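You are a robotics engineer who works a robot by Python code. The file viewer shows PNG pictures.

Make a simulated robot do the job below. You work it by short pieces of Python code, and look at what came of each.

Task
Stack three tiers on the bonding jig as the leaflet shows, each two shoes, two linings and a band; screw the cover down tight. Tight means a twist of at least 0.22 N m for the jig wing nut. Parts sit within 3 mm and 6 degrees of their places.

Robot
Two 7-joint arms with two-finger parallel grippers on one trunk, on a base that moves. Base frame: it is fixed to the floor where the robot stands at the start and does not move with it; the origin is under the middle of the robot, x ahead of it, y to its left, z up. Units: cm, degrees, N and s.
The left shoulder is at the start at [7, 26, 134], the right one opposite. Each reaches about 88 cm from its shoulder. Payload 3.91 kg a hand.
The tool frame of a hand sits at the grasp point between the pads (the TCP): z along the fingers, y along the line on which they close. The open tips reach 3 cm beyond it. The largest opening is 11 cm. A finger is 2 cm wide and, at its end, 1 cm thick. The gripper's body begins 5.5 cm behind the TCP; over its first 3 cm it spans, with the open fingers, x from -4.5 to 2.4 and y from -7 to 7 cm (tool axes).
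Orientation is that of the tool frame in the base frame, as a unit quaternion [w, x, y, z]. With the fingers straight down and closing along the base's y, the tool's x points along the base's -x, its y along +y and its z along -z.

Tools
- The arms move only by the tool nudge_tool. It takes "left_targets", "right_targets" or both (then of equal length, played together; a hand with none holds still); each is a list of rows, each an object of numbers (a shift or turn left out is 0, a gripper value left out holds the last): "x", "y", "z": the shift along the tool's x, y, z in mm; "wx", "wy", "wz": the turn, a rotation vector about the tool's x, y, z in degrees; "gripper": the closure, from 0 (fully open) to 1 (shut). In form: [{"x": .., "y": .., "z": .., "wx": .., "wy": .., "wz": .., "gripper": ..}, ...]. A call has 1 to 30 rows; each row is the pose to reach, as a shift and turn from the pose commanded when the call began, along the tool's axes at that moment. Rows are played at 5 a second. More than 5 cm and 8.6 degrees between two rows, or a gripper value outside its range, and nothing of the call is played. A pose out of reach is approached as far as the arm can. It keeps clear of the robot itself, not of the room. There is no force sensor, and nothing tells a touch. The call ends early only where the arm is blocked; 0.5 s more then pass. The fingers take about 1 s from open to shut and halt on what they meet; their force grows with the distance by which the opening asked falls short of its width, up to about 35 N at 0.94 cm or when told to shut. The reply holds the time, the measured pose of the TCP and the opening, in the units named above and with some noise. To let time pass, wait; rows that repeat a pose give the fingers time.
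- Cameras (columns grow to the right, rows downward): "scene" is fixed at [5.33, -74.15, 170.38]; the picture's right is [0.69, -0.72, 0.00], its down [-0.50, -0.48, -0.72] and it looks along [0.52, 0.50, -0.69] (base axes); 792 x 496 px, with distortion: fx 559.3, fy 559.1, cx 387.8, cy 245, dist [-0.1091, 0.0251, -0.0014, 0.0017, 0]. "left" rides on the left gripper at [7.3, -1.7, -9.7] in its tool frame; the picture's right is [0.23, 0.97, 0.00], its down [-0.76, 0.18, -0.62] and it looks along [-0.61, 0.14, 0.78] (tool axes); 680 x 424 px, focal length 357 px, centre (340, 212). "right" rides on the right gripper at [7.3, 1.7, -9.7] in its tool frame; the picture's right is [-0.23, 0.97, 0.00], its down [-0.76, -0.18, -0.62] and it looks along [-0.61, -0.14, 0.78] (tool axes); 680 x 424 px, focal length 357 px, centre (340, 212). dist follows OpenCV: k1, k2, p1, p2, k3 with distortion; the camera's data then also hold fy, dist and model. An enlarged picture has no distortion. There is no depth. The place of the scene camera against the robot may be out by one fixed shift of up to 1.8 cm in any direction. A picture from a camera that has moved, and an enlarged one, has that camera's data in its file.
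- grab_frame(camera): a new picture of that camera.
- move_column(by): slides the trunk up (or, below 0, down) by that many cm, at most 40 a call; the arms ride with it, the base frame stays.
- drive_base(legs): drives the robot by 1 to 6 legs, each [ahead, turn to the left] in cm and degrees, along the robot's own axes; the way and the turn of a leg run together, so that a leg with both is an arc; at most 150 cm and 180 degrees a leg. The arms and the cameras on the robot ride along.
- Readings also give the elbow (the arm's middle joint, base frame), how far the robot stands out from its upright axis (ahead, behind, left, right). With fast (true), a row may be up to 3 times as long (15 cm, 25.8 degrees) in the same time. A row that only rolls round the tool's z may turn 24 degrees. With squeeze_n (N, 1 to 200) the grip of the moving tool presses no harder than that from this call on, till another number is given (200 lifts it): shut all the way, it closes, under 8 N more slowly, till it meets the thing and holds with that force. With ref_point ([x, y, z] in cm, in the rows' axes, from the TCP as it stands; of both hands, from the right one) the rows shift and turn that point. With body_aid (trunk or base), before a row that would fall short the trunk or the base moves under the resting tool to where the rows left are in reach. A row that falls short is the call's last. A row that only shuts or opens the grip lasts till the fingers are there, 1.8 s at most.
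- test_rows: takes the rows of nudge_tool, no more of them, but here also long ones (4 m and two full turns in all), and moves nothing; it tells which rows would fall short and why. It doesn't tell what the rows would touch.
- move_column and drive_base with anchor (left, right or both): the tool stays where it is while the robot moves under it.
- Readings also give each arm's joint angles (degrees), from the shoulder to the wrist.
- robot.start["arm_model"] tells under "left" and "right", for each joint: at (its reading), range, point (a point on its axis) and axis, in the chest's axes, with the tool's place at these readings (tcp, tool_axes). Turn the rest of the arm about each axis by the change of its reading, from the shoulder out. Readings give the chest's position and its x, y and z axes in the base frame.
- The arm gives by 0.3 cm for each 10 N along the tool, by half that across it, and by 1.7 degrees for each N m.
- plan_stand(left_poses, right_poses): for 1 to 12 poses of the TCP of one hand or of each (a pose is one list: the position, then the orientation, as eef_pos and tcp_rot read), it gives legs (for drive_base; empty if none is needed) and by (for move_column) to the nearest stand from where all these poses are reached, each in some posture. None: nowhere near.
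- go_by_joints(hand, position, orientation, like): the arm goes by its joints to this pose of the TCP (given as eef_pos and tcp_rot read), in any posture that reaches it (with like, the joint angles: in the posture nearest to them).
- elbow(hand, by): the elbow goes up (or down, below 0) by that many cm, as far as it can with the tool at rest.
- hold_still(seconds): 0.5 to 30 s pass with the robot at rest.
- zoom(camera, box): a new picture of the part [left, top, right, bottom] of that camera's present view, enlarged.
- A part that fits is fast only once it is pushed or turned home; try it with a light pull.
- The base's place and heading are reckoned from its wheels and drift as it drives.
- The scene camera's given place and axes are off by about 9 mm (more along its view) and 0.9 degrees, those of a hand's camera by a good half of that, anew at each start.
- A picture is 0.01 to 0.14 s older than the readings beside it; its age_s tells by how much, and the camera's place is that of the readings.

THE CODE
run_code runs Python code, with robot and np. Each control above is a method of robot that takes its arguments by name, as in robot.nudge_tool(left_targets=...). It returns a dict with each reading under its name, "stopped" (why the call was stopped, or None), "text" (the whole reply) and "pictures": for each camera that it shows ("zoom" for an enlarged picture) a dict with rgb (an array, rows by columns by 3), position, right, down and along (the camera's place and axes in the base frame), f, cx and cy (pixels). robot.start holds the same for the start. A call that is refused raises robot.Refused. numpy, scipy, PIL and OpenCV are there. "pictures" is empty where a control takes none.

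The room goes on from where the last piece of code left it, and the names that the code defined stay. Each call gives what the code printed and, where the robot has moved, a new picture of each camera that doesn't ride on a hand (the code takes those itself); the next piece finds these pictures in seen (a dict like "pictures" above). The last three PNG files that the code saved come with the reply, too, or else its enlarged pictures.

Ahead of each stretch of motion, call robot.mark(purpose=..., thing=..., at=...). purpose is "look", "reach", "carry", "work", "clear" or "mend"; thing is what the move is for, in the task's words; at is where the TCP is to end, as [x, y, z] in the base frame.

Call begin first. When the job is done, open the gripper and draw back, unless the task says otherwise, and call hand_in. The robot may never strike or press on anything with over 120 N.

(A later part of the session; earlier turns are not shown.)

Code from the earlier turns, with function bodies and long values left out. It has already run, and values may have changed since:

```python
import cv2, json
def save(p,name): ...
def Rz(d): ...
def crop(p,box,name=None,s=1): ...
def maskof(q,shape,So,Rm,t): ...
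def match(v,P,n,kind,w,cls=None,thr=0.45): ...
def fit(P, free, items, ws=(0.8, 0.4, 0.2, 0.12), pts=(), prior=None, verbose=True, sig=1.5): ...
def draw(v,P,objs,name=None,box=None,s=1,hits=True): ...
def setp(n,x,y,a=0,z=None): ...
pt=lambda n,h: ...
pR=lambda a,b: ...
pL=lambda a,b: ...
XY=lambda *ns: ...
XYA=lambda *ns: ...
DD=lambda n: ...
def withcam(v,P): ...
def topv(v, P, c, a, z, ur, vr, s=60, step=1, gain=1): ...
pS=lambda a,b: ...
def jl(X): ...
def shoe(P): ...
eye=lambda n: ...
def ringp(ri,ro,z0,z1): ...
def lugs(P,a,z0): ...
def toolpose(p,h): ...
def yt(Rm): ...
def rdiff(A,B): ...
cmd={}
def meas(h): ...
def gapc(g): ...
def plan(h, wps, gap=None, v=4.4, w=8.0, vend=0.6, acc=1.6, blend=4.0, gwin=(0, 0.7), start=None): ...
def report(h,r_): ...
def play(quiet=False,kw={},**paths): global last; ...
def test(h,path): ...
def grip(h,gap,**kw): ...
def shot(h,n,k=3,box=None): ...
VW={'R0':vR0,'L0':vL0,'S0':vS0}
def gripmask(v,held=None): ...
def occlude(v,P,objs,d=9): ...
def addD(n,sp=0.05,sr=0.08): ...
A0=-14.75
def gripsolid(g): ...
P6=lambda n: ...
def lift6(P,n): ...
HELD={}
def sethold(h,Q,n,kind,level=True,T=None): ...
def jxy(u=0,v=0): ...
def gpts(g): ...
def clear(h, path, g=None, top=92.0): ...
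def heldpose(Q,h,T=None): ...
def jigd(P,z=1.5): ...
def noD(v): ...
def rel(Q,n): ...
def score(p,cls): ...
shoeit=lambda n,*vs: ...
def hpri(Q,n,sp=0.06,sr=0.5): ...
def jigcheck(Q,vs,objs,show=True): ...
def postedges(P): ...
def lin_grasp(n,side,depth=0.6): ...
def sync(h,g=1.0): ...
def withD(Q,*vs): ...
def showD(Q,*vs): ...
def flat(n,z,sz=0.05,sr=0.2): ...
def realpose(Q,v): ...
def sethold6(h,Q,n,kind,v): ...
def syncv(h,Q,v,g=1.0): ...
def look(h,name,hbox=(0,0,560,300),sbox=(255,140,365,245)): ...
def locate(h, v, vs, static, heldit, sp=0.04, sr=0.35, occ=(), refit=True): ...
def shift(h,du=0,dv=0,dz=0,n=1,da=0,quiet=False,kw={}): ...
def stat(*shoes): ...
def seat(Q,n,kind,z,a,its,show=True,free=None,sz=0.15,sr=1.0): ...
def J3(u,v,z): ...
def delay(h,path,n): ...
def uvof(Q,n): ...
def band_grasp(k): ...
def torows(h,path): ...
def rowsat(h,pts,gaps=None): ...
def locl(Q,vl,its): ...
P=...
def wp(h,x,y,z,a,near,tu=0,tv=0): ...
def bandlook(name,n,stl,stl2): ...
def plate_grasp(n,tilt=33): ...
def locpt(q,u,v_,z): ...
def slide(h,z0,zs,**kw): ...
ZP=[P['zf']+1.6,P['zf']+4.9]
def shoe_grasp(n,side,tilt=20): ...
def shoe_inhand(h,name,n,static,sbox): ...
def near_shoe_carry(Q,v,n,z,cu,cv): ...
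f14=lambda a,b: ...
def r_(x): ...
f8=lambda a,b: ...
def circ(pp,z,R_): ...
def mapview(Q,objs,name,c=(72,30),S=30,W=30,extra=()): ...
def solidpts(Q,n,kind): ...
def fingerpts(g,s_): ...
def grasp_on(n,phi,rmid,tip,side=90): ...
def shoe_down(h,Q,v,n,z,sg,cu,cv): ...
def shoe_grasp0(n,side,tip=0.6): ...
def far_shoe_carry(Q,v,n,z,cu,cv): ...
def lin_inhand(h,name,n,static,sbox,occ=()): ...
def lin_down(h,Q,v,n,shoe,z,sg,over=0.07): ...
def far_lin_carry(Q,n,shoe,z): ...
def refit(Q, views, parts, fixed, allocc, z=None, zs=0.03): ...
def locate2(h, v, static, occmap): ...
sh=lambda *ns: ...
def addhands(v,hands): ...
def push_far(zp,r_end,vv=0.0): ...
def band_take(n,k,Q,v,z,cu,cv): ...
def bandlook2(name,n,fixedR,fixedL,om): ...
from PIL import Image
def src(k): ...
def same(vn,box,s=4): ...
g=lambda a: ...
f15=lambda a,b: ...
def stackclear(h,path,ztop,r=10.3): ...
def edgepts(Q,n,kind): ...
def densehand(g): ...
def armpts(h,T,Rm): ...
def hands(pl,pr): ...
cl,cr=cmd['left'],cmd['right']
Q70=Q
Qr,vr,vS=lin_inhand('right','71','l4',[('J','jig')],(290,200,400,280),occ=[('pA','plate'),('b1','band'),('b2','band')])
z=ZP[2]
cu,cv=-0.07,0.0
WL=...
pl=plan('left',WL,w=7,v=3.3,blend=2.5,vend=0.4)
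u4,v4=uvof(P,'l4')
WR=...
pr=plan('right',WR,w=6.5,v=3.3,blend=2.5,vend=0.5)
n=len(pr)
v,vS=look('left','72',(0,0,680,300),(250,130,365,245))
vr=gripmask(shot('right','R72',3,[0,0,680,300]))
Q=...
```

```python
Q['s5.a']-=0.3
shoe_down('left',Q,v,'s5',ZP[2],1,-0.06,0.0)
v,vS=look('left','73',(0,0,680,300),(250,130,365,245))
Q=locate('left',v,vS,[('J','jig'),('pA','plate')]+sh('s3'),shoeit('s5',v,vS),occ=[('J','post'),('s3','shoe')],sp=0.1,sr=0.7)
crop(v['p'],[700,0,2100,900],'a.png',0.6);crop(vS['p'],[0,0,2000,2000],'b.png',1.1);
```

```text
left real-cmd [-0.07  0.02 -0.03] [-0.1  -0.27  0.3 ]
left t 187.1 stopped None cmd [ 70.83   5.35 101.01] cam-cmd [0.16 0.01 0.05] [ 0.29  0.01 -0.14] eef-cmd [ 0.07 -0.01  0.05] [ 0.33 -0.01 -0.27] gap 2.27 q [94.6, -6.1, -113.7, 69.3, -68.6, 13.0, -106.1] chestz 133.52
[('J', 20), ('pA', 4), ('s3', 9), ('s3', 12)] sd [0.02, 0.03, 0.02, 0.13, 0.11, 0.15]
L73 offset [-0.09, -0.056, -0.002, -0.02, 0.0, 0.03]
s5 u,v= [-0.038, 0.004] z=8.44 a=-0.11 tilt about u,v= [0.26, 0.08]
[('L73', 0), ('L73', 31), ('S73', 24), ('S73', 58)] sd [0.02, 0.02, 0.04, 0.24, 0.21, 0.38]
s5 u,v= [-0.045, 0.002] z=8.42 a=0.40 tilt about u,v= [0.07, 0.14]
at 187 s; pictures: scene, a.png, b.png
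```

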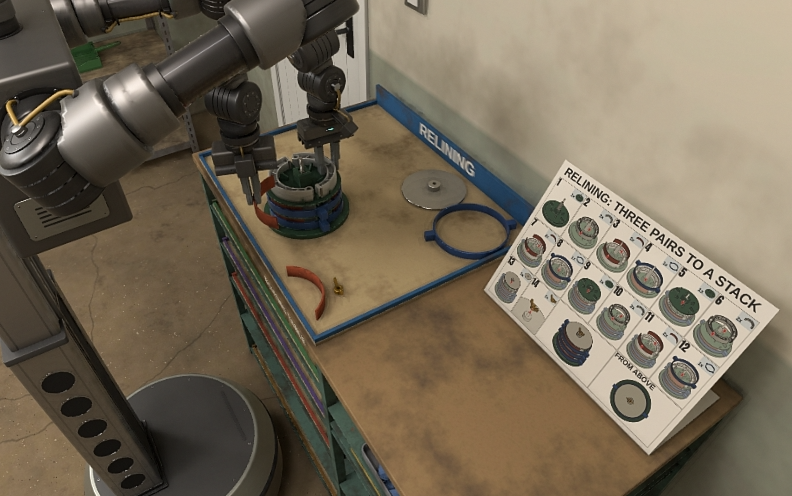

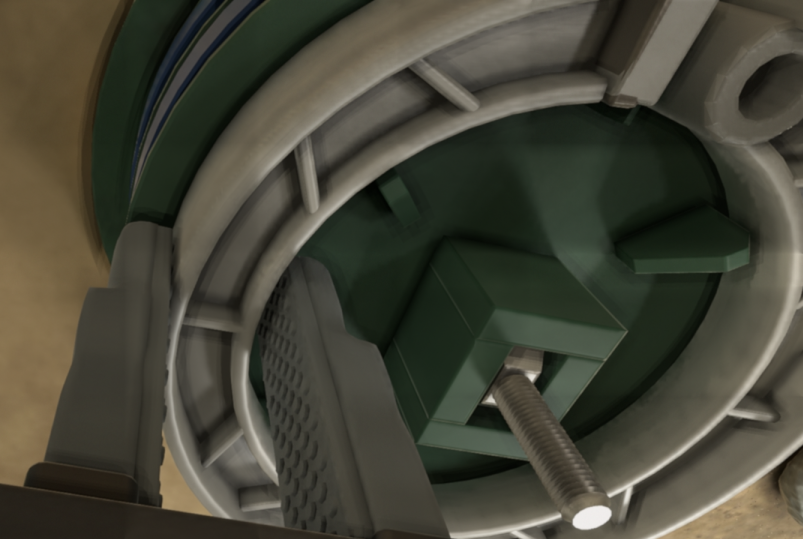

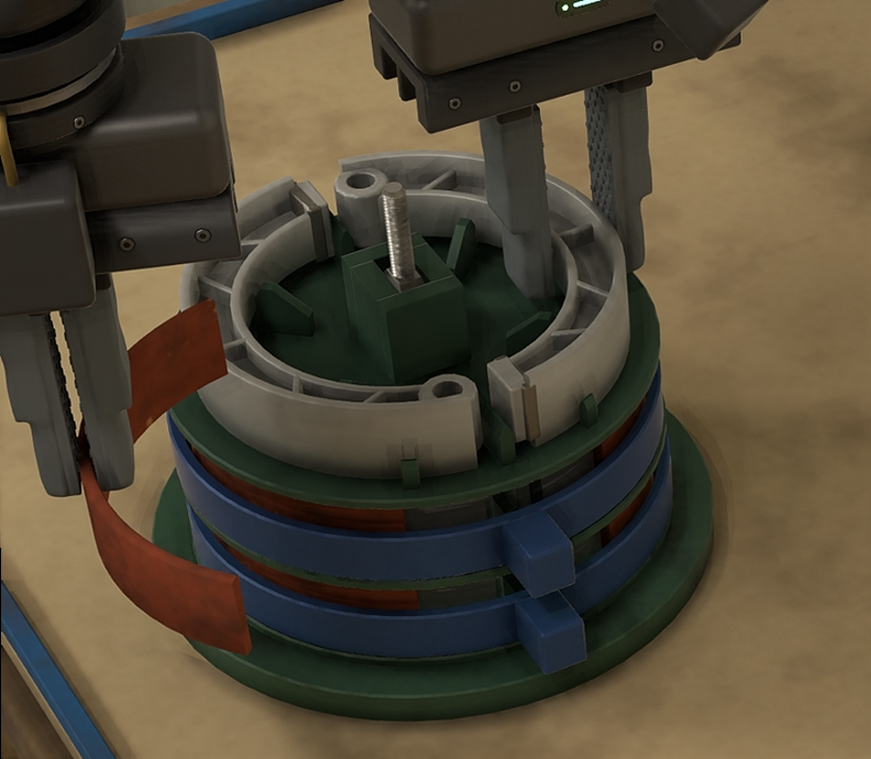

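```python
shift('left',-0.13,0,-0.05,quiet=True)
robot.mark(purpose='clear',thing='shoe',at=list(J3(-1,19,109)))
grip('left',3.5);HELD.pop('left')
v,vS=look('left','74',(0,0,680,300),(250,130,365,245))
Q.update({'s5.z':ZP[2],'s5.rx':0,'s5.ry':0})
for k in P6('s5'):P[k]=Q[k]
po=[('J','post')];HQ=heldpose(P,'right')
for k in P6('l4'):P[k]=HQ[k]
Q=refit(dict(P),[v,vS],[('s3','shoe'),('s5','shoe')],[('J','jig'),('pA','plate')],{'s3':po+[('l4','lin'),('s5','shoe')],'s5':po,'J':[('pA','plate'),('b1','band'),('b2','band'),('l4','lin')],'pA':po+[('s3','shoe'),('s5','shoe'),('l4','lin')]},ZP[2],0.05)
crop(vS['p'],[0,0,2000,2000],'b.png',1.0);
```

```text
left t 187.9 stopped None cmd [ 70.7    5.38 100.96] cam-cmd [ 0.14 -0.09  0.1 ] [ 0.12  0.27 -0.15] eef-cmd [0.07 0.02 0.1 ] [ 0.21  0.34 -0.28] gap 3.55 q [94.4, -5.9, -113.6, 69.6, -68.4, 13.0, -106.1] chestz 133.51
L74 offset [-0.121, 0.053, -0.139, 0.022, -0.016, -0.01]
118 s3 u,v= [0.026, 0.071] z=8.38 a=0.18 tilt about u,v= [0.09, 0.04]
155 s5 u,v= [-0.143, 0.001] z=8.38 a=0.33 tilt about u,v= [-0.01, -0.05]
at 188 s; pictures: scene, b.png
```

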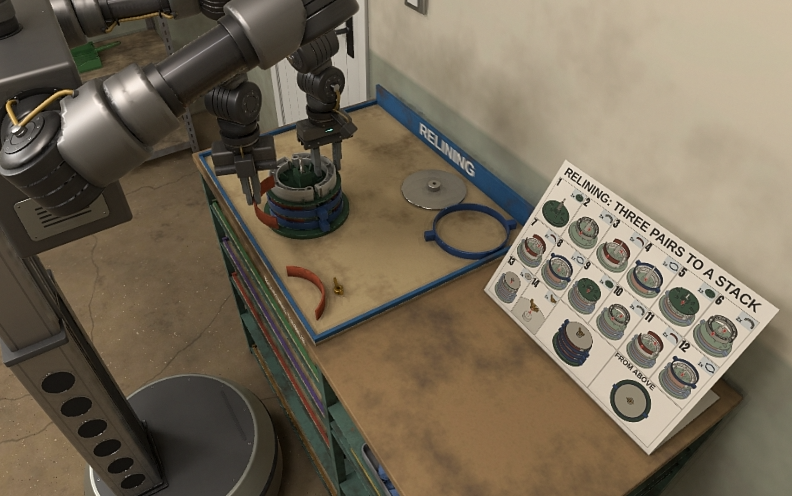

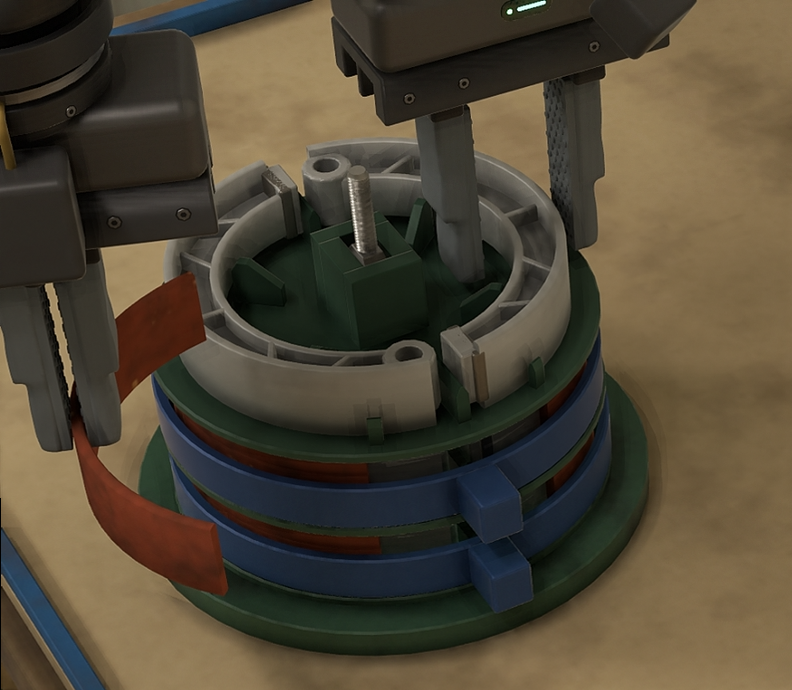

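```python
for n in('s3','s5'):
    for k in P6(n):P[k]=Q[k]
ZP[2]=P['zf']+8.36;z=ZP[2]
c=cmd['left'];su,sv=uvof(P,'s3')
pl=plan('left',[(c['T']+Rz(A0)@[0.3,0,5.5],c['yaw'],0),(J3(7,11,108.5),-70,13),(J3(1,20.5,109),A0,33)],gap=1.3,gwin=(0.5,0.9),blend=3);clear('left',pl);test('left',pl)
WR=[wp('right',*jxy(-2.5,-2),z+4.3,A0+177,75),wp('right',*jxy(su-0.3,sv),z+3.4,A0+180,75)]
pr=plan('right',WR,w=5,v=2.6,blend=2.5,vend=0.4);clear('right',pr,0.4);test('right',pr);stackclear('right',pr,z+2.85,7.45)
hands(pl,delay('right',pr,len(pl)))
Image.fromarray(np.zeros((8,8,3),np.uint8)).save('x.png')
```

```text
hand-post [2.2, 3.1, 3.5, 4.6, 6.2, 8.1, 9.7, 10.6, 11.6, 12.8, 14.1, 15.4, 16.6, 17.0, 17.2, 17.3]
hand z [99.5, 102.6, 103.9, 104.2, 104.6, 105.0, 105.3, 105.4, 105.5, 105.6, 105.6, 105.7, 105.8, 105.9, 105.9, 105.9]
16 rows: every row is in reach
hand-post [12.9, 11.2, 9.6, 8.1, 6.8, 6.2]
part-post [6.9, 5.8, 5.7, 6.2, 6.4, 6.4]
part z [101.9, 101.8, 101.8, 101.5, 101.1, 100.8]
6 rows: every row is in reach
part-stack [1.6, 1.5, 1.5, 1.3, 0.8, 0.6]
hand-hand [7.5, 7.7, 8.3, 9.1, 10.3, 11.8, 13.0, 13.5, 13.9, 14.4, 13.2, 10.8, 8.5, 6.4, 5.6, 5.3]
at 188 s; pictures: scene, x.png
```

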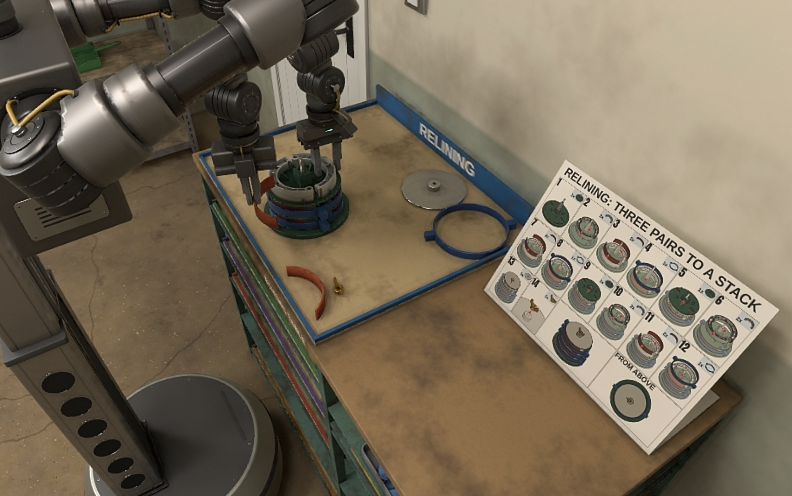

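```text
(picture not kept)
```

```python
pl=plan('left',[(c['T']+Rz(A0)@[0.3,0,5.5],c['yaw'],0),(J3(7,11,108.5),-70,13),(J3(1,20.5,109),A0,33)],blend=3)
robot.mark(purpose='carry',thing='lining',at=list(wp('right',*jxy(),z+0.8,A0+180,75)[0]))
play(left=pl,right=delay('right',pr,len(pl)))
def linlook(name,n,fixR,fixL,om,sp=0.1,sr=0.8):
    v,vS=look('right',name,(60,0,680,300),(250,130,365,245));vl=addhands(gripmask(shot('left','L'+name,3,[300,0,680,340])),['right'])
    Ql=locate2('left',vl,fixL,om);Q=locate2('right',v,fixR,om);Q.update({k:Ql[k] for k in DD(vl['n'])})
    oc=[o for o in om.get(n,[])]
    Q=fit(Q,P6(n),[(occlude(w,Q,oc) if oc else w,n,'lin') for w in(v,vS,vl)],ws=(0.25,0.12),prior=hpri(Q,n,sp,sr),verbose=False);print([len(m[0]) for it,m in fit.M],'sd',np.round(list(fit.sd.values()),2).tolist());rel(Q,n)
    return Q,v,vS,vl
om4={'s3':po,'s5':po,'J':[('pA','plate'),('b1','band'),('b2','band')],'pA':po+[('s3','shoe'),('s5','shoe')],'b1':[('pA','plate')]}
fx=[('J','jig'),('pA','plate'),('b1','band')]+sh('s3','s5')
Q,v,vS,vl=linlook('75','l4',fx,fx,om4)
draw(v,Q,[('l4','lin'),('s3','shoe')],'a.png',s=0.55);draw(vS,Q,[('l4','lin')],'b.png',s=1.0);draw(vl,Q,[('l4','lin'),('s5','shoe')],'c.png',s=0.7);
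```

```text
left t 192.1 stopped None cmd [ 71.19  26.55 109.  ] cam-cmd [ 0.25 -0.05 -0.08] [-0.01  0.47 -0.13] eef-cmd [0.22 0.01 0.09] [-0.05  0.45 -0.26] gap 3.55 q [107.3, 27.8, -117.1, 129.9, -70.6, -32.2, 8.7] chestz 133.25
right t 192.1 stopped None cmd [ 57.4    9.12 105.88] cam-cmd [-0.12 -0.04 -0.08] [0.01 0.19 0.05] eef-cmd [-0.05  0.01 -0.25] [-0.05  0.02  0.22] gap 0.42 q [110.0, -5.1, -118.2, 109.7, -56.1, 9.5, -66.6] chestz 133.25
[('J', 24), ('pA', 21), ('b1', 27), ('s3', 0), ('s3', 27), ('s5', 6), ('s5', 81)] sd [0.04, 0.03, 0.06, 0.1, 0.09, 0.12]
L75 offset [-0.009, -0.107, 0.052, -0.116, -0.059, -0.016]
[('J', 13), ('pA', 0), ('b1', 0), ('s3', 19), ('s3', 47), ('s5', 34), ('s5', 27)] sd [0.02, 0.03, 0.02, 0.12, 0.09, 0.12]
R75 offset [0.028, 0.065, -0.02, -0.063, -0.117, 0.014]
l4 u,v= [-0.374, 0.074] z=11.65 a=0.06 tilt about u,v= [-0.07, 0.05]
[44, 77, 0] sd [0.01, 0.02, 0.05, 0.18, 0.3, 0.35]
l4 u,v= [-0.356, 0.121] z=11.72 a=0.41 tilt about u,v= [-0.37, 0.26]
at 192 s; pictures: scene, a.png, b.png, c.png
```

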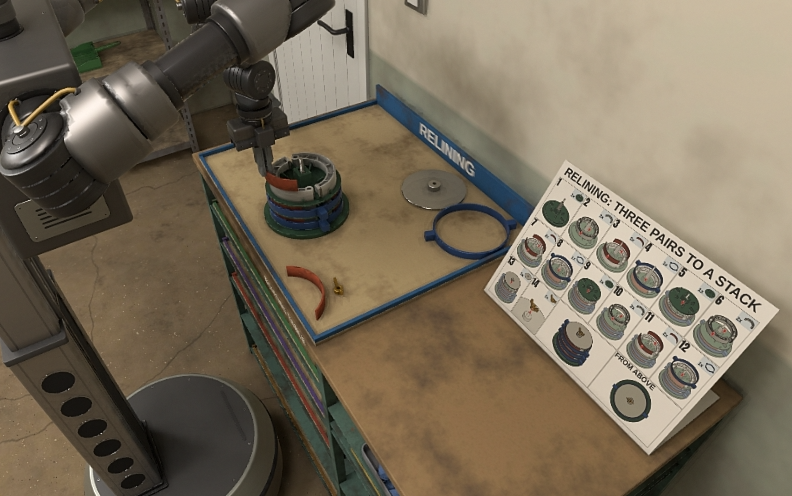

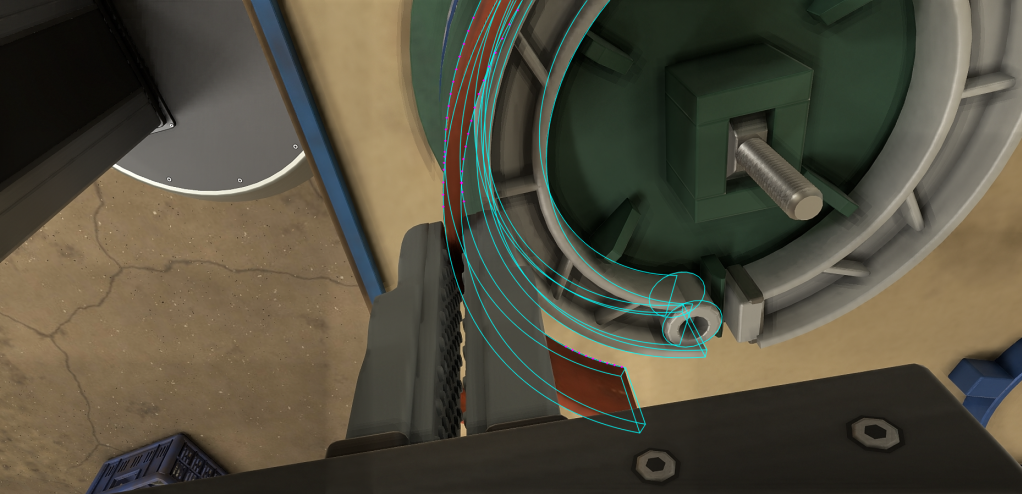

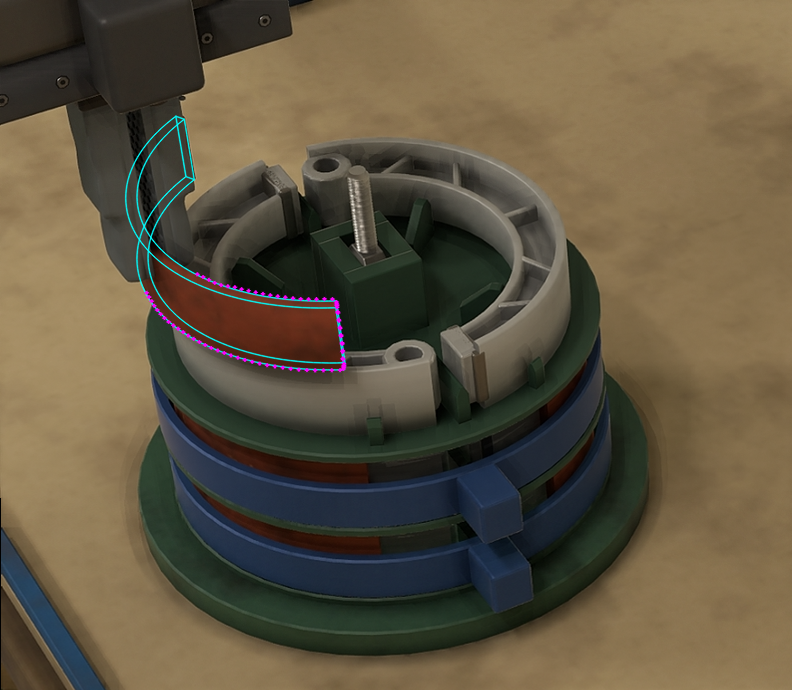

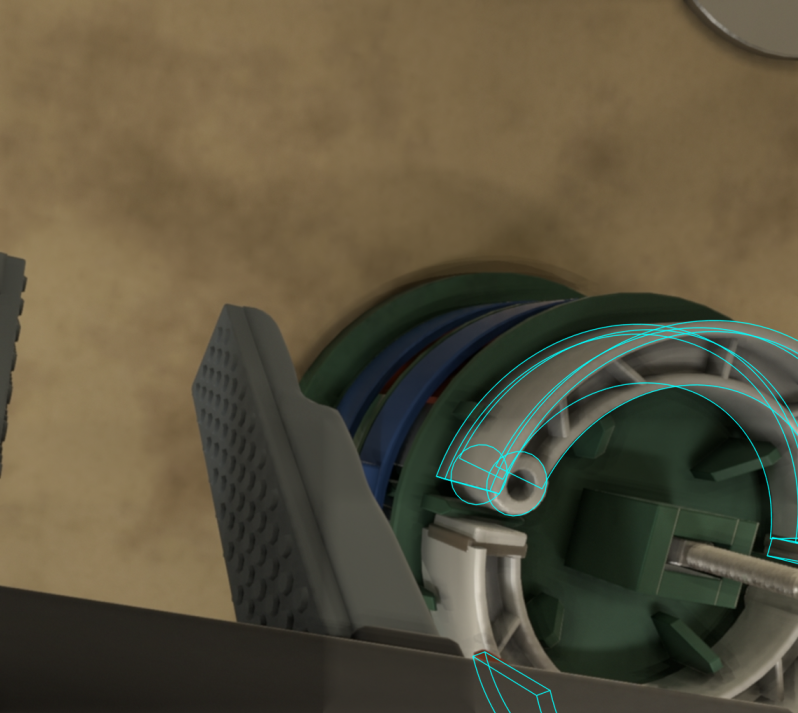

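```python
lin_down('right',Q,v,'l4','s3',ZP[2],-1,0.05)
Q,v,vS,vl=linlook('76','l4',fx,fx,om4)
T,Rm=realpose(Q,v);print('real-cmd',T-cmd['right']['T'],'tips above plate',T[2]-3-ZP[2])
crop(v['p'],[400,0,1500,900],'a.png',0.6);crop(vS['p'],[0,0,2000,2000],'b.png',1.1);
```

```text
right real-cmd [-0.09  0.02 -0.1 ] [-0.05  0.07  0.06]
bottom above plate 0.84
right t 193.3 stopped None cmd [ 57.7    9.01 103.22] cam-cmd [-0.24  0.02  0.13] [ 0.24  0.18 -0.08] eef-cmd [0.05 0.07 0.03] [0.1  0.16 0.  ] gap 0.42 q [107.4, -5.8, -121.0, 108.1, -54.1, 6.8, -67.3] chestz 133.5
[('J', 24), ('pA', 22), ('b1', 28), ('s3', 0), ('s3', 26), ('s5', 6), ('s5', 80)] sd [0.04, 0.04, 0.06, 0.11, 0.1, 0.12]
L76 offset [-0.012, -0.091, 0.035, -0.087, 0.012, 0.014]
[('J', 15), ('pA', 3), ('b1', 6), ('s3', 0), ('s3', 39), ('s5', 7), ('s5', 26)] sd [0.02, 0.03, 0.02, 0.12, 0.09, 0.15]
R76 offset [0.145, 0.011, -0.079, -0.022, -0.109, 0.02]
l4 u,v= [-0.03, 0.09] z=9.24 a=-0.06 tilt about u,v= [0.2, 0.12]
[32, 77, 0] sd [0.03, 0.04, 0.06, 0.19, 0.42, 0.38]
l4 u,v= [-0.049, 0.07] z=9.27 a=-0.46 tilt about u,v= [-0.08, 0.35]
real-cmd [-0.09  0.03  0.05] tips above plate 2.8670820087769613
at 193 s; pictures: scene, a.png, b.png
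```

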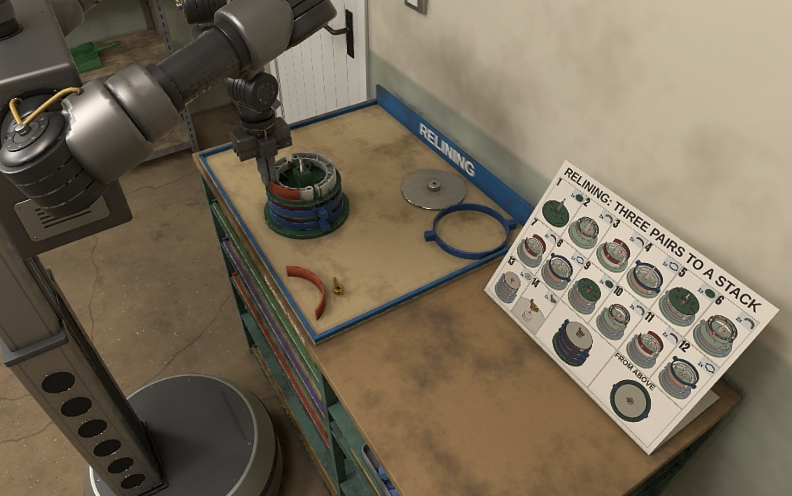

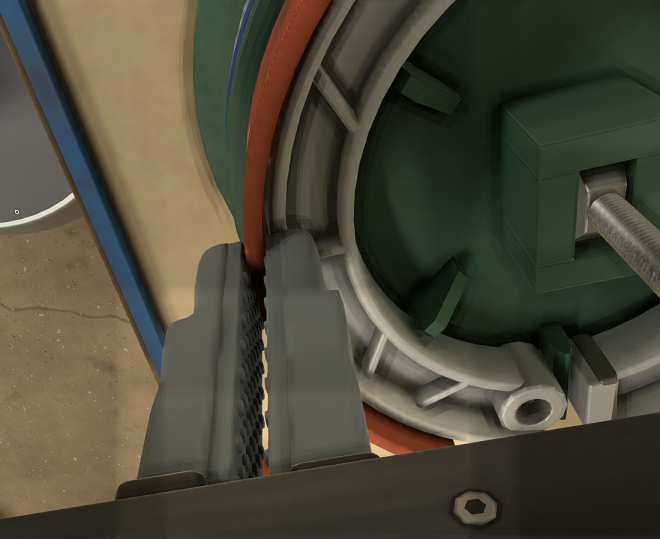

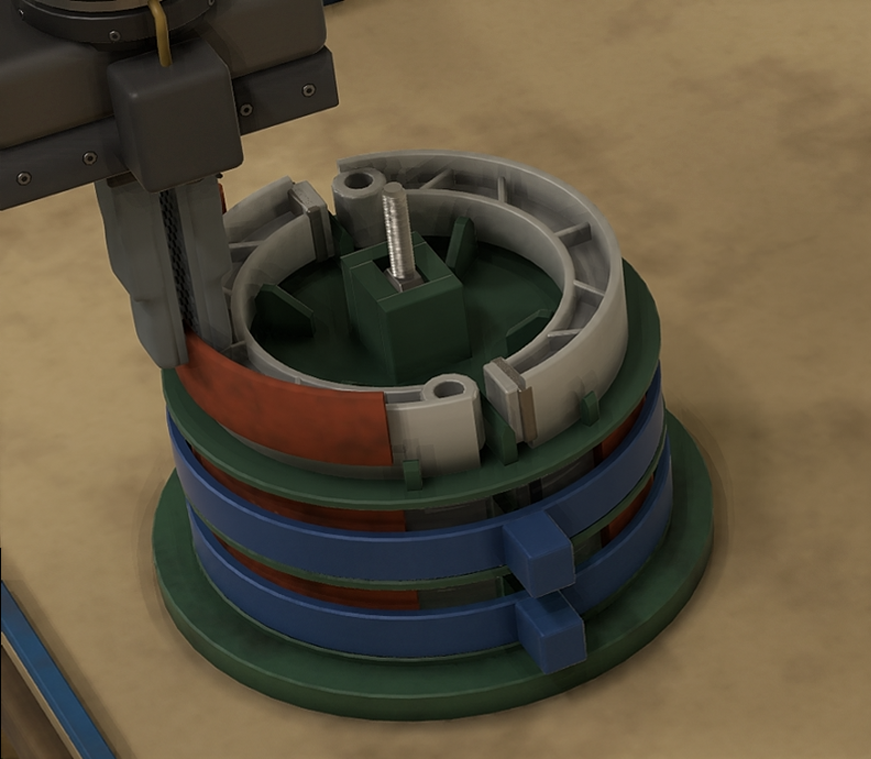

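```python
om5={'s3':po+[('l4','lin')],'s5':po,'J':[('pA','plate'),('b1','band'),('b2','band')],'pA':po+[('s3','shoe'),('s5','shoe'),('l4','lin')],'b1':[('pA','plate')]}
Q2=refit(Q,[v,vS,vl],[('s3','shoe'),('s5','shoe'),('pA','plate')],[('J','jig'),('b1','band'),('b2','band')],{**om5,'b2':[('b1','band'),('pA','plate')]},ZP[2],0.05)
Q2=fit(Q2,P6('l4'),[(w,'l4','lin') for w in(v,vS)],ws=(0.2,0.1),prior=hpri(Q2,'l4',0.1,0.5),verbose=False);rel(Q2,'l4')
def sameS(vn,box,s=6):
    p=VW[vn]['p'];k=p['f']/559.3;ox=387.8-p['cx']/k;oy=245-p['cy']/k
    M=np.array([[s/k,0,(ox-box[0])*s],[0,s/k,(oy-box[1])*s]])
    return cv2.warpAffine(p['rgb'],M,(int((box[2]-box[0])*s),int((box[3]-box[1])*s)),flags=cv2.INTER_CUBIC)
def flick(a,b,box=(258,145,352,240),s=10):
    A,B=[cv2.cvtColor(sameS(n,box,s),cv2.COLOR_RGB2GRAY) for n in(a,b)];return np.clip(np.dstack([A,B,B])*1.6,0,255).astype(np.uint8)
save(flick('S75','S76'),'a.png')
```

```text
R76 offset [0.159, 0.02, -0.021, -0.004, -0.125, 0.035]
L76 offset [-0.016, -0.092, 0.03, -0.172, 0.013, 0.044]
158 s3 u,v= [0.045, 0.047] z=8.36 a=-0.13 tilt about u,v= [0.05, -0.04]
242 s5 u,v= [-0.141, 0.017] z=8.45 a=0.29 tilt about u,v= [0.04, -0.11]
103 pA u,v= [-0.048, -0.053] z=8.04 a=-0.00 tilt about u,v= [0.02, -0.15]
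l4 u,v= [-0.053, 0.049] z=9.27 a=-0.53 tilt about u,v= [-0.12, 0.41]
at 193 s; pictures: a.png
```

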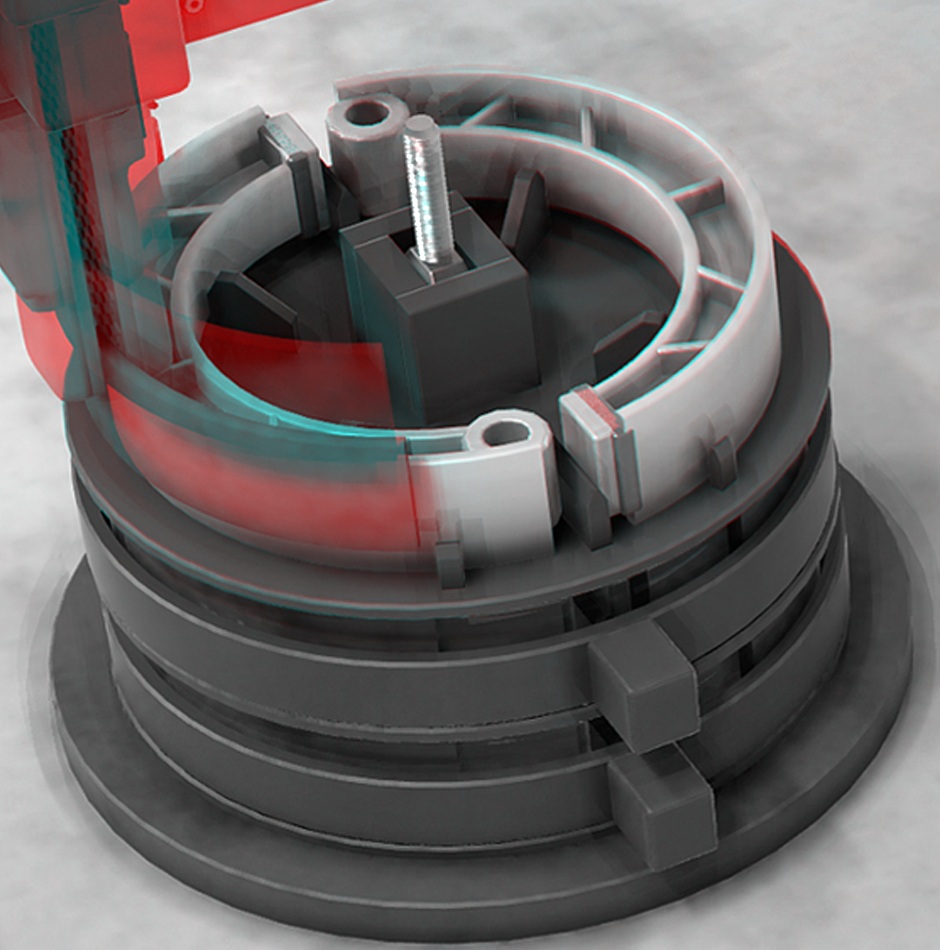

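```python
shift('right',0.13,0,0.12,quiet=True)
robot.mark(purpose='clear',thing='lining',at=list(cmd['right']['T']))
grip('right',1.3);HELD.pop('right')
v,vS=look('right','77',(60,0,680,300),(250,130,365,245));vl=addhands(gripmask(shot('left','L77',3,[300,0,680,340])),['right'])
Q=dict(P);Q.update({'l4.x':jxy(0.0,0.05)[0],'l4.y':jxy(0.0,0.05)[1],'l4.z':ZP[2],'l4.a':A0+180,'l4.rx':0,'l4.ry':0})
Q=fit(Q,XYA('l4'),[(vS,'l4','lin')],ws=(0.4,0.2),verbose=False)
om5.update({'b2':[('b1','band'),('pA','plate')],'l4':[]})
Q=refit(Q,[v,vS,vl],[('s3','shoe'),('s5','shoe'),('l4','lin'),('pA','plate')],[('J','jig'),('b1','band'),('b2','band')],om5,ZP[2],0.03)
crop(v['p'],[400,0,1500,900],'a.png',0.6);crop(vS['p'],[0,0,2000,2000],'b.png',1.1);
```

```text
right t 195.0 stopped None cmd [ 57.82   8.98 103.34] cam-cmd [-0.11 -0.09  0.15] [-0.29 -0.1  -0.1 ] eef-cmd [-0.16 -0.01 -0.13] [-0.33 -0.03  0.  ] gap 1.31 q [107.5, -6.0, -121.1, 108.0, -54.3, 6.6, -67.3] chestz 133.49
R77 offset [0.046, 0.076, -0.153, 0.037, 0.002, 0.046]
L77 offset [-0.005, -0.101, 0.001, -0.158, 0.017, 0.033]
117 s3 u,v= [0.054, 0.05] z=8.38 a=-0.01 tilt about u,v= [0.02, 0.0]
229 s5 u,v= [-0.121, 0.009] z=8.41 a=0.34 tilt about u,v= [0.04, -0.15]
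141 l4 u,v= [0.066, 0.058] z=8.37 a=-0.12 tilt about u,v= [-0.03, 0.01]
107 pA u,v= [-0.037, -0.055] z=8.04 a=-0.00 tilt about u,v= [0.04, -0.13]
at 195 s; pictures: scene, a.png, b.png
```

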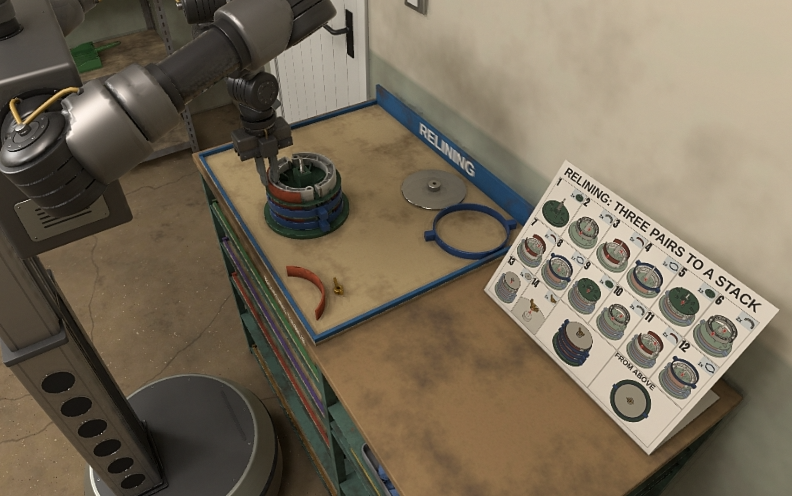

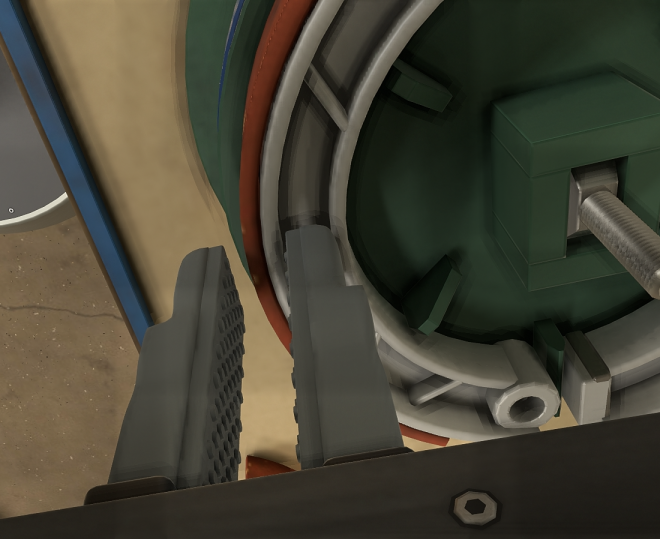

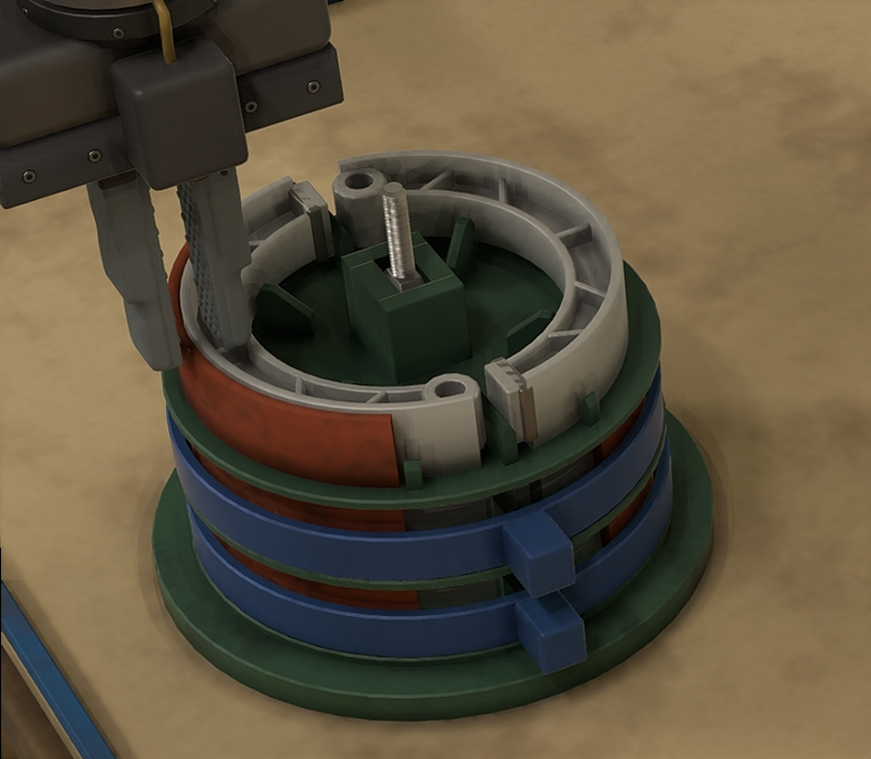

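```python
for n in('s3','s5','l4','pA'):
    for k in P6(n):P[k]=Q[k]
P['s5.z']=P['s3.z']=P['l4.z']=ZP[2];P['s5.ry']=P['s5.rx']=0
syncv('right',Q,v,0.3)
T2,y2,_=lin_grasp('l1',90,0.55);c=cmd['right'];print(T2,y2)
pr=plan('right',[(c['T']+Rz(A0)@[-0.3,0,3.0],c['yaw'],0),(T2+Rz(A0)@[0,2,8],y2,0),(T2+[0,0,2.5],y2,0),(T2,y2,0)],gap=1.9,gwin=(0.3,0.7),blend=2.5,vend=0.35);clear('right',pr);test('right',pr)
robot.mark(purpose='reach',thing='lining',at=list(T2))
play(right=pr)
vr=gripmask(shot('right','R78',3,[0,0,680,300]));Qr=locate('right',vr,None,[('l1','lin')],[])
Tr,Rm=realpose(Qr,vr);dep=P['zf']+P['l.h']-(Tr[2]-3);print('real-cmd',Tr-cmd['right']['T'],rdiff(Rm,cmd['right']['R']),'tip depth',dep)
draw(vr,Qr,[('l1','lin')],'a.png',s=0.6);
```

```text
right real-cmd [-0.06 -0.02 -0.  ] [-0.25 -0.1  -0.05]
[ 51.   -13.68  94.15] 75.28869943482398
hand-post [5.1, 5.7, 7.0, 9.6, 9.8, 11.5, 13.5, 13.9, 14.1, 13.8, 13.7]
hand z [101.7, 102.9, 102.2, 101.4, 100.7, 99.9, 98.5, 95.7, 93.4, 91.9, 91.1]
11 rows: every row is in reach
right t 197.7 stopped None cmd [ 51.   -13.68  94.15] cam-cmd [ 0.07 -0.04 -0.11] [-0.11  0.12 -0.06] eef-cmd [-0.01  0.06 -0.29] [-0.14  0.18  0.17] gap 1.94 q [92.3, 31.3, -125.6, 120.0, -58.5, -14.6, -95.2] chestz 133.38
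[('l1', 84)] sd [0.01, 0.02, 0.04, 0.13, 0.13, 0.14]
R78 offset [-0.029, -0.018, -0.01, -0.044, 0.059, -0.008]
real-cmd [ 0.04 -0.05 -0.12] [-0.15  0.18 -0.07] tip depth 0.6675262747995134
at 198 s; pictures: scene, a.png
```

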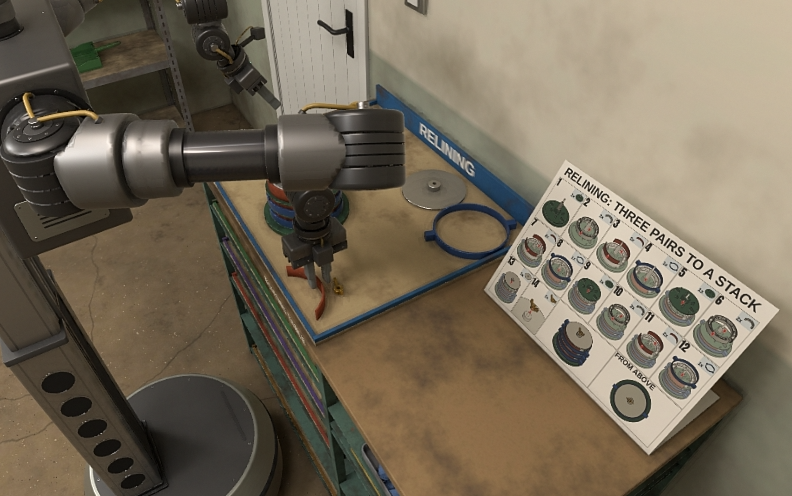

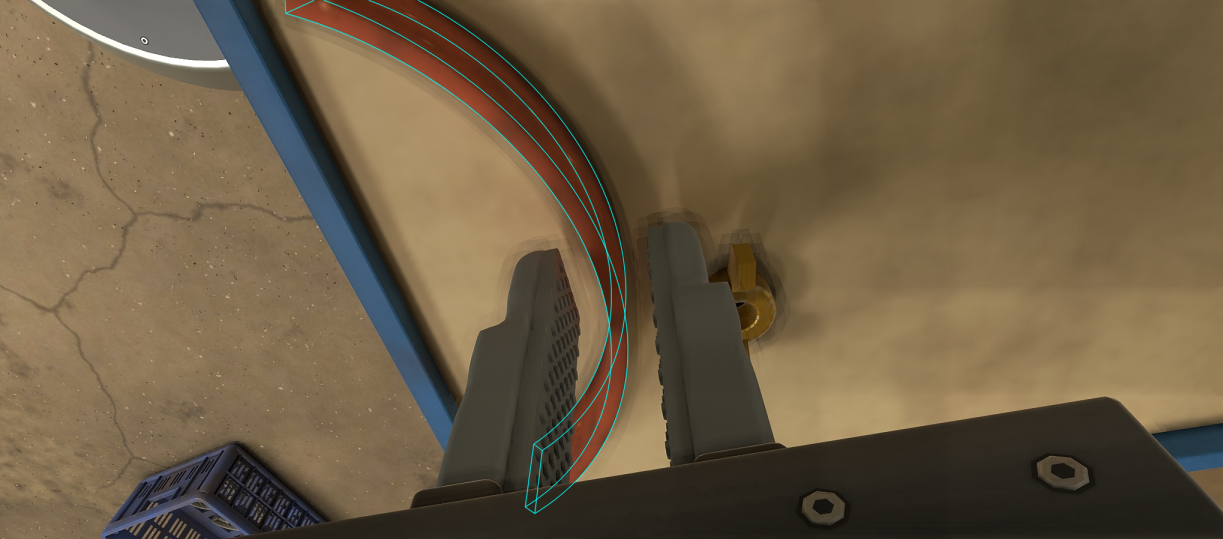

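```python
grip('right',0)
Q,v,vS=lin_inhand('right','79','l1',[],(275,250,360,330)) if False else (None,None,None)
v,vS=look('right','79',(0,0,680,300),(275,245,365,330))
Q=withD(P,v);Q.update(dict(zip(DD('R79'),[Qr[k] for k in DD('R78')])));Q=lift6(Q,'l1')
Q=fit(Q,P6('l1'),[(v,'l1','lin'),(vS,'l1','lin')],ws=(0.3,0.15,0.1),prior={**hpri(Q,'l1',0.3,2),**flat('l1',P['zf'],0.03,0.3)},verbose=False);print([len(m[0]) for it,m in fit.M]);rel(Q,'l1');rel(P,'l1')
sethold6('right',Q,'l1','lin',v);syncv('right',Q,v,0.3);print('in hand',HELD['right']['t'],'depth %.2f'%(P['l.h']+3-HELD['right']['t'][2]))
for k in P6('l1'):P[k]=Q[k]
z=ZP[2];su,sv=uvof(P,'s5');u1,v1=uvof(P,'l1')
W=[wp('right',*jxy(u1,v1),P['zf']+7,Q['l1.a'],75),wp('right',*jxy(-6,-17.5),z+4.4,A0,75),wp('right',*jxy(2.0,-9),z+4.4,A0,75),wp('right',*jxy(1.4,0),z+4.2,A0,75),wp('right',*jxy(su+0.3,sv),z+3.4,A0,75)]
path=plan('right',W,blend=3,v=3.4,w=7,vend=0.4);clear('right',path,0.4);test('right',path);stackclear('right',path,z+3.0)
cl=cmd['left'];hands([(cl['T'],cl['R'])],path)
draw(v,Q,[('l1','lin')],'a.png',s=0.5);draw(vS,Q,[('l1','lin')],'b.png',s=1);
```

```text
right t 198.5 stopped None cmd [ 51.   -13.68  94.15] cam-cmd [ 0.06 -0.04 -0.12] [-0.08  0.12 -0.06] eef-cmd [-0.02  0.05 -0.3 ] [-0.14  0.18  0.17] gap 0.4 q [92.3, 31.3, -125.6, 119.9, -58.5, -14.5, -95.3] chestz 133.38
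[47, 102]
l1 u,v= [-15.892, -23.601] z=0.02 a=0.55 tilt about u,v= [0.05, 0.16]
l1 u,v= [-15.907, -23.546] z=0.00 a=0.04 tilt about u,v= [0.0, 0.0]
right real-cmd [ 0.03 -0.06 -0.13] [-0.13  0.18 -0.07]
in hand [ 0.   -7.65  4.97] depth 0.68
hand-post [14.0, 14.6, 14.5, 13.6, 13.5, 13.2, 12.9, 12.5, 11.3, 10.1, 8.4, 7.5, 6.9, 6.1]
part-post [19.4, 19.4, 18.0, 15.4, 12.8, 10.3, 7.8, 5.6, 4.6, 4.4, 4.7, 6.0, 6.8, 6.4]
part z [90.7, 93.8, 96.7, 98.3, 99.8, 101.2, 101.8, 101.8, 101.8, 101.8, 101.7, 101.6, 101.3, 100.8]
14 rows: every row is in reach
part-stack [10.3, 10.2, 8.8, 6.2, 3.6, 1.4, 1.4, 1.4, 1.4, 1.4, 1.3, 1.2, 0.9, 0.4]
hand-hand [29.4, 29.1, 28.2, 26.5, 25.1, 23.5, 21.4, 19.5, 17.9, 16.0, 13.3, 11.2, 9.8, 9.2]
at 199 s; pictures: scene, a.png, b.png
```

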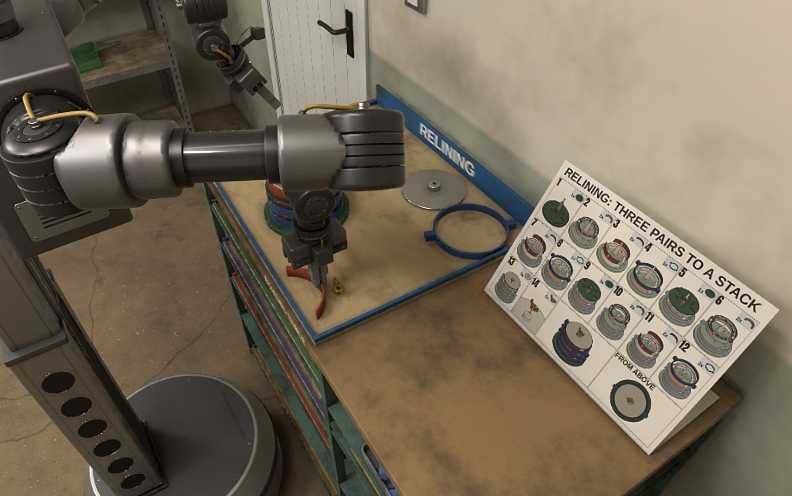

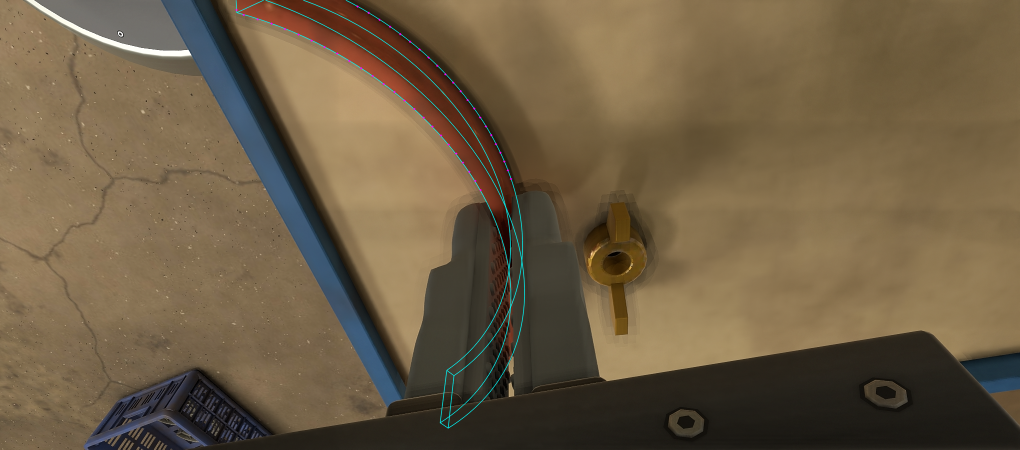

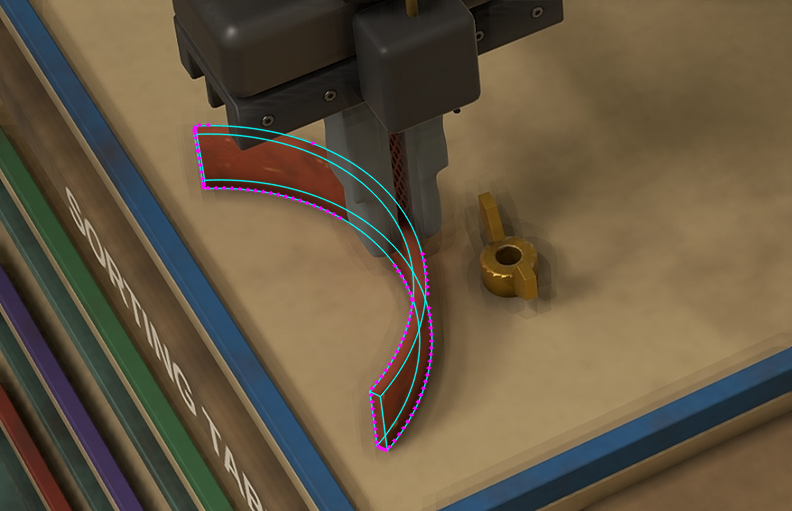

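```python
vn=shot('right','N79',6,[370,110,450,240]);P.update(dict(zip(DD('N79'),[Q[k] for k in DD('R79')])));P.update({k:Q[k] for k in DD('R79')})
robot.mark(purpose='carry',thing='lining',at=list(wp('right',*jxy(),z+0.9,A0,75)[0]))
play(right=path)
fx=[('J','jig'),('pA','plate'),('b1','band'),('l4','lin')]+sh('s3','s5')
Q,v,vS,vl=linlook('80','l1',fx,fx,om5)
draw(v,Q,[('l1','lin'),('s5','shoe')],'a.png',s=0.55);draw(vS,Q,[('l1','lin')],'b.png',s=1.0);draw(vl,Q,[('l1','lin')],'c.png',s=0.7);
```

```text
right t 201.8 stopped None cmd [ 72.56   4.94 105.78] cam-cmd [-0.01 -0.24  0.12] [ 0.09 -0.3   0.16] eef-cmd [-0.05 -0.03 -0.07] [ 0.17 -0.35  0.22] gap 0.4 q [101.2, -5.8, -117.0, 70.0, -66.8, 19.6, -101.4] chestz 133.69
[('J', 25), ('pA', 17), ('b1', 26), ('l4', 0), ('s3', 0), ('s3', 29), ('s5', 3), ('s5', 70)] sd [0.04, 0.03, 0.06, 0.11, 0.1, 0.11]
L80 offset [-0.022, -0.116, 0.052, -0.063, -0.049, 0.016]
[('J', 21), ('pA', 4), ('b1', 0), ('l4', 29), ('s3', 11), ('s3', 18), ('s5', 12), ('s5', 23)] sd [0.02, 0.04, 0.02, 0.13, 0.09, 0.13]
R80 offset [0.03, 0.117, -0.105, 0.043, 0.049, 0.033]
l1 u,v= [0.245, -0.114] z=11.75 a=0.19 tilt about u,v= [0.2, -0.2]
[46, 124, 55] sd [0.01, 0.02, 0.03, 0.13, 0.21, 0.23]
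l1 u,v= [0.237, -0.082] z=11.83 a=0.09 tilt about u,v= [0.22, 0.06]
at 202 s; pictures: scene, a.png, b.png, c.png
```

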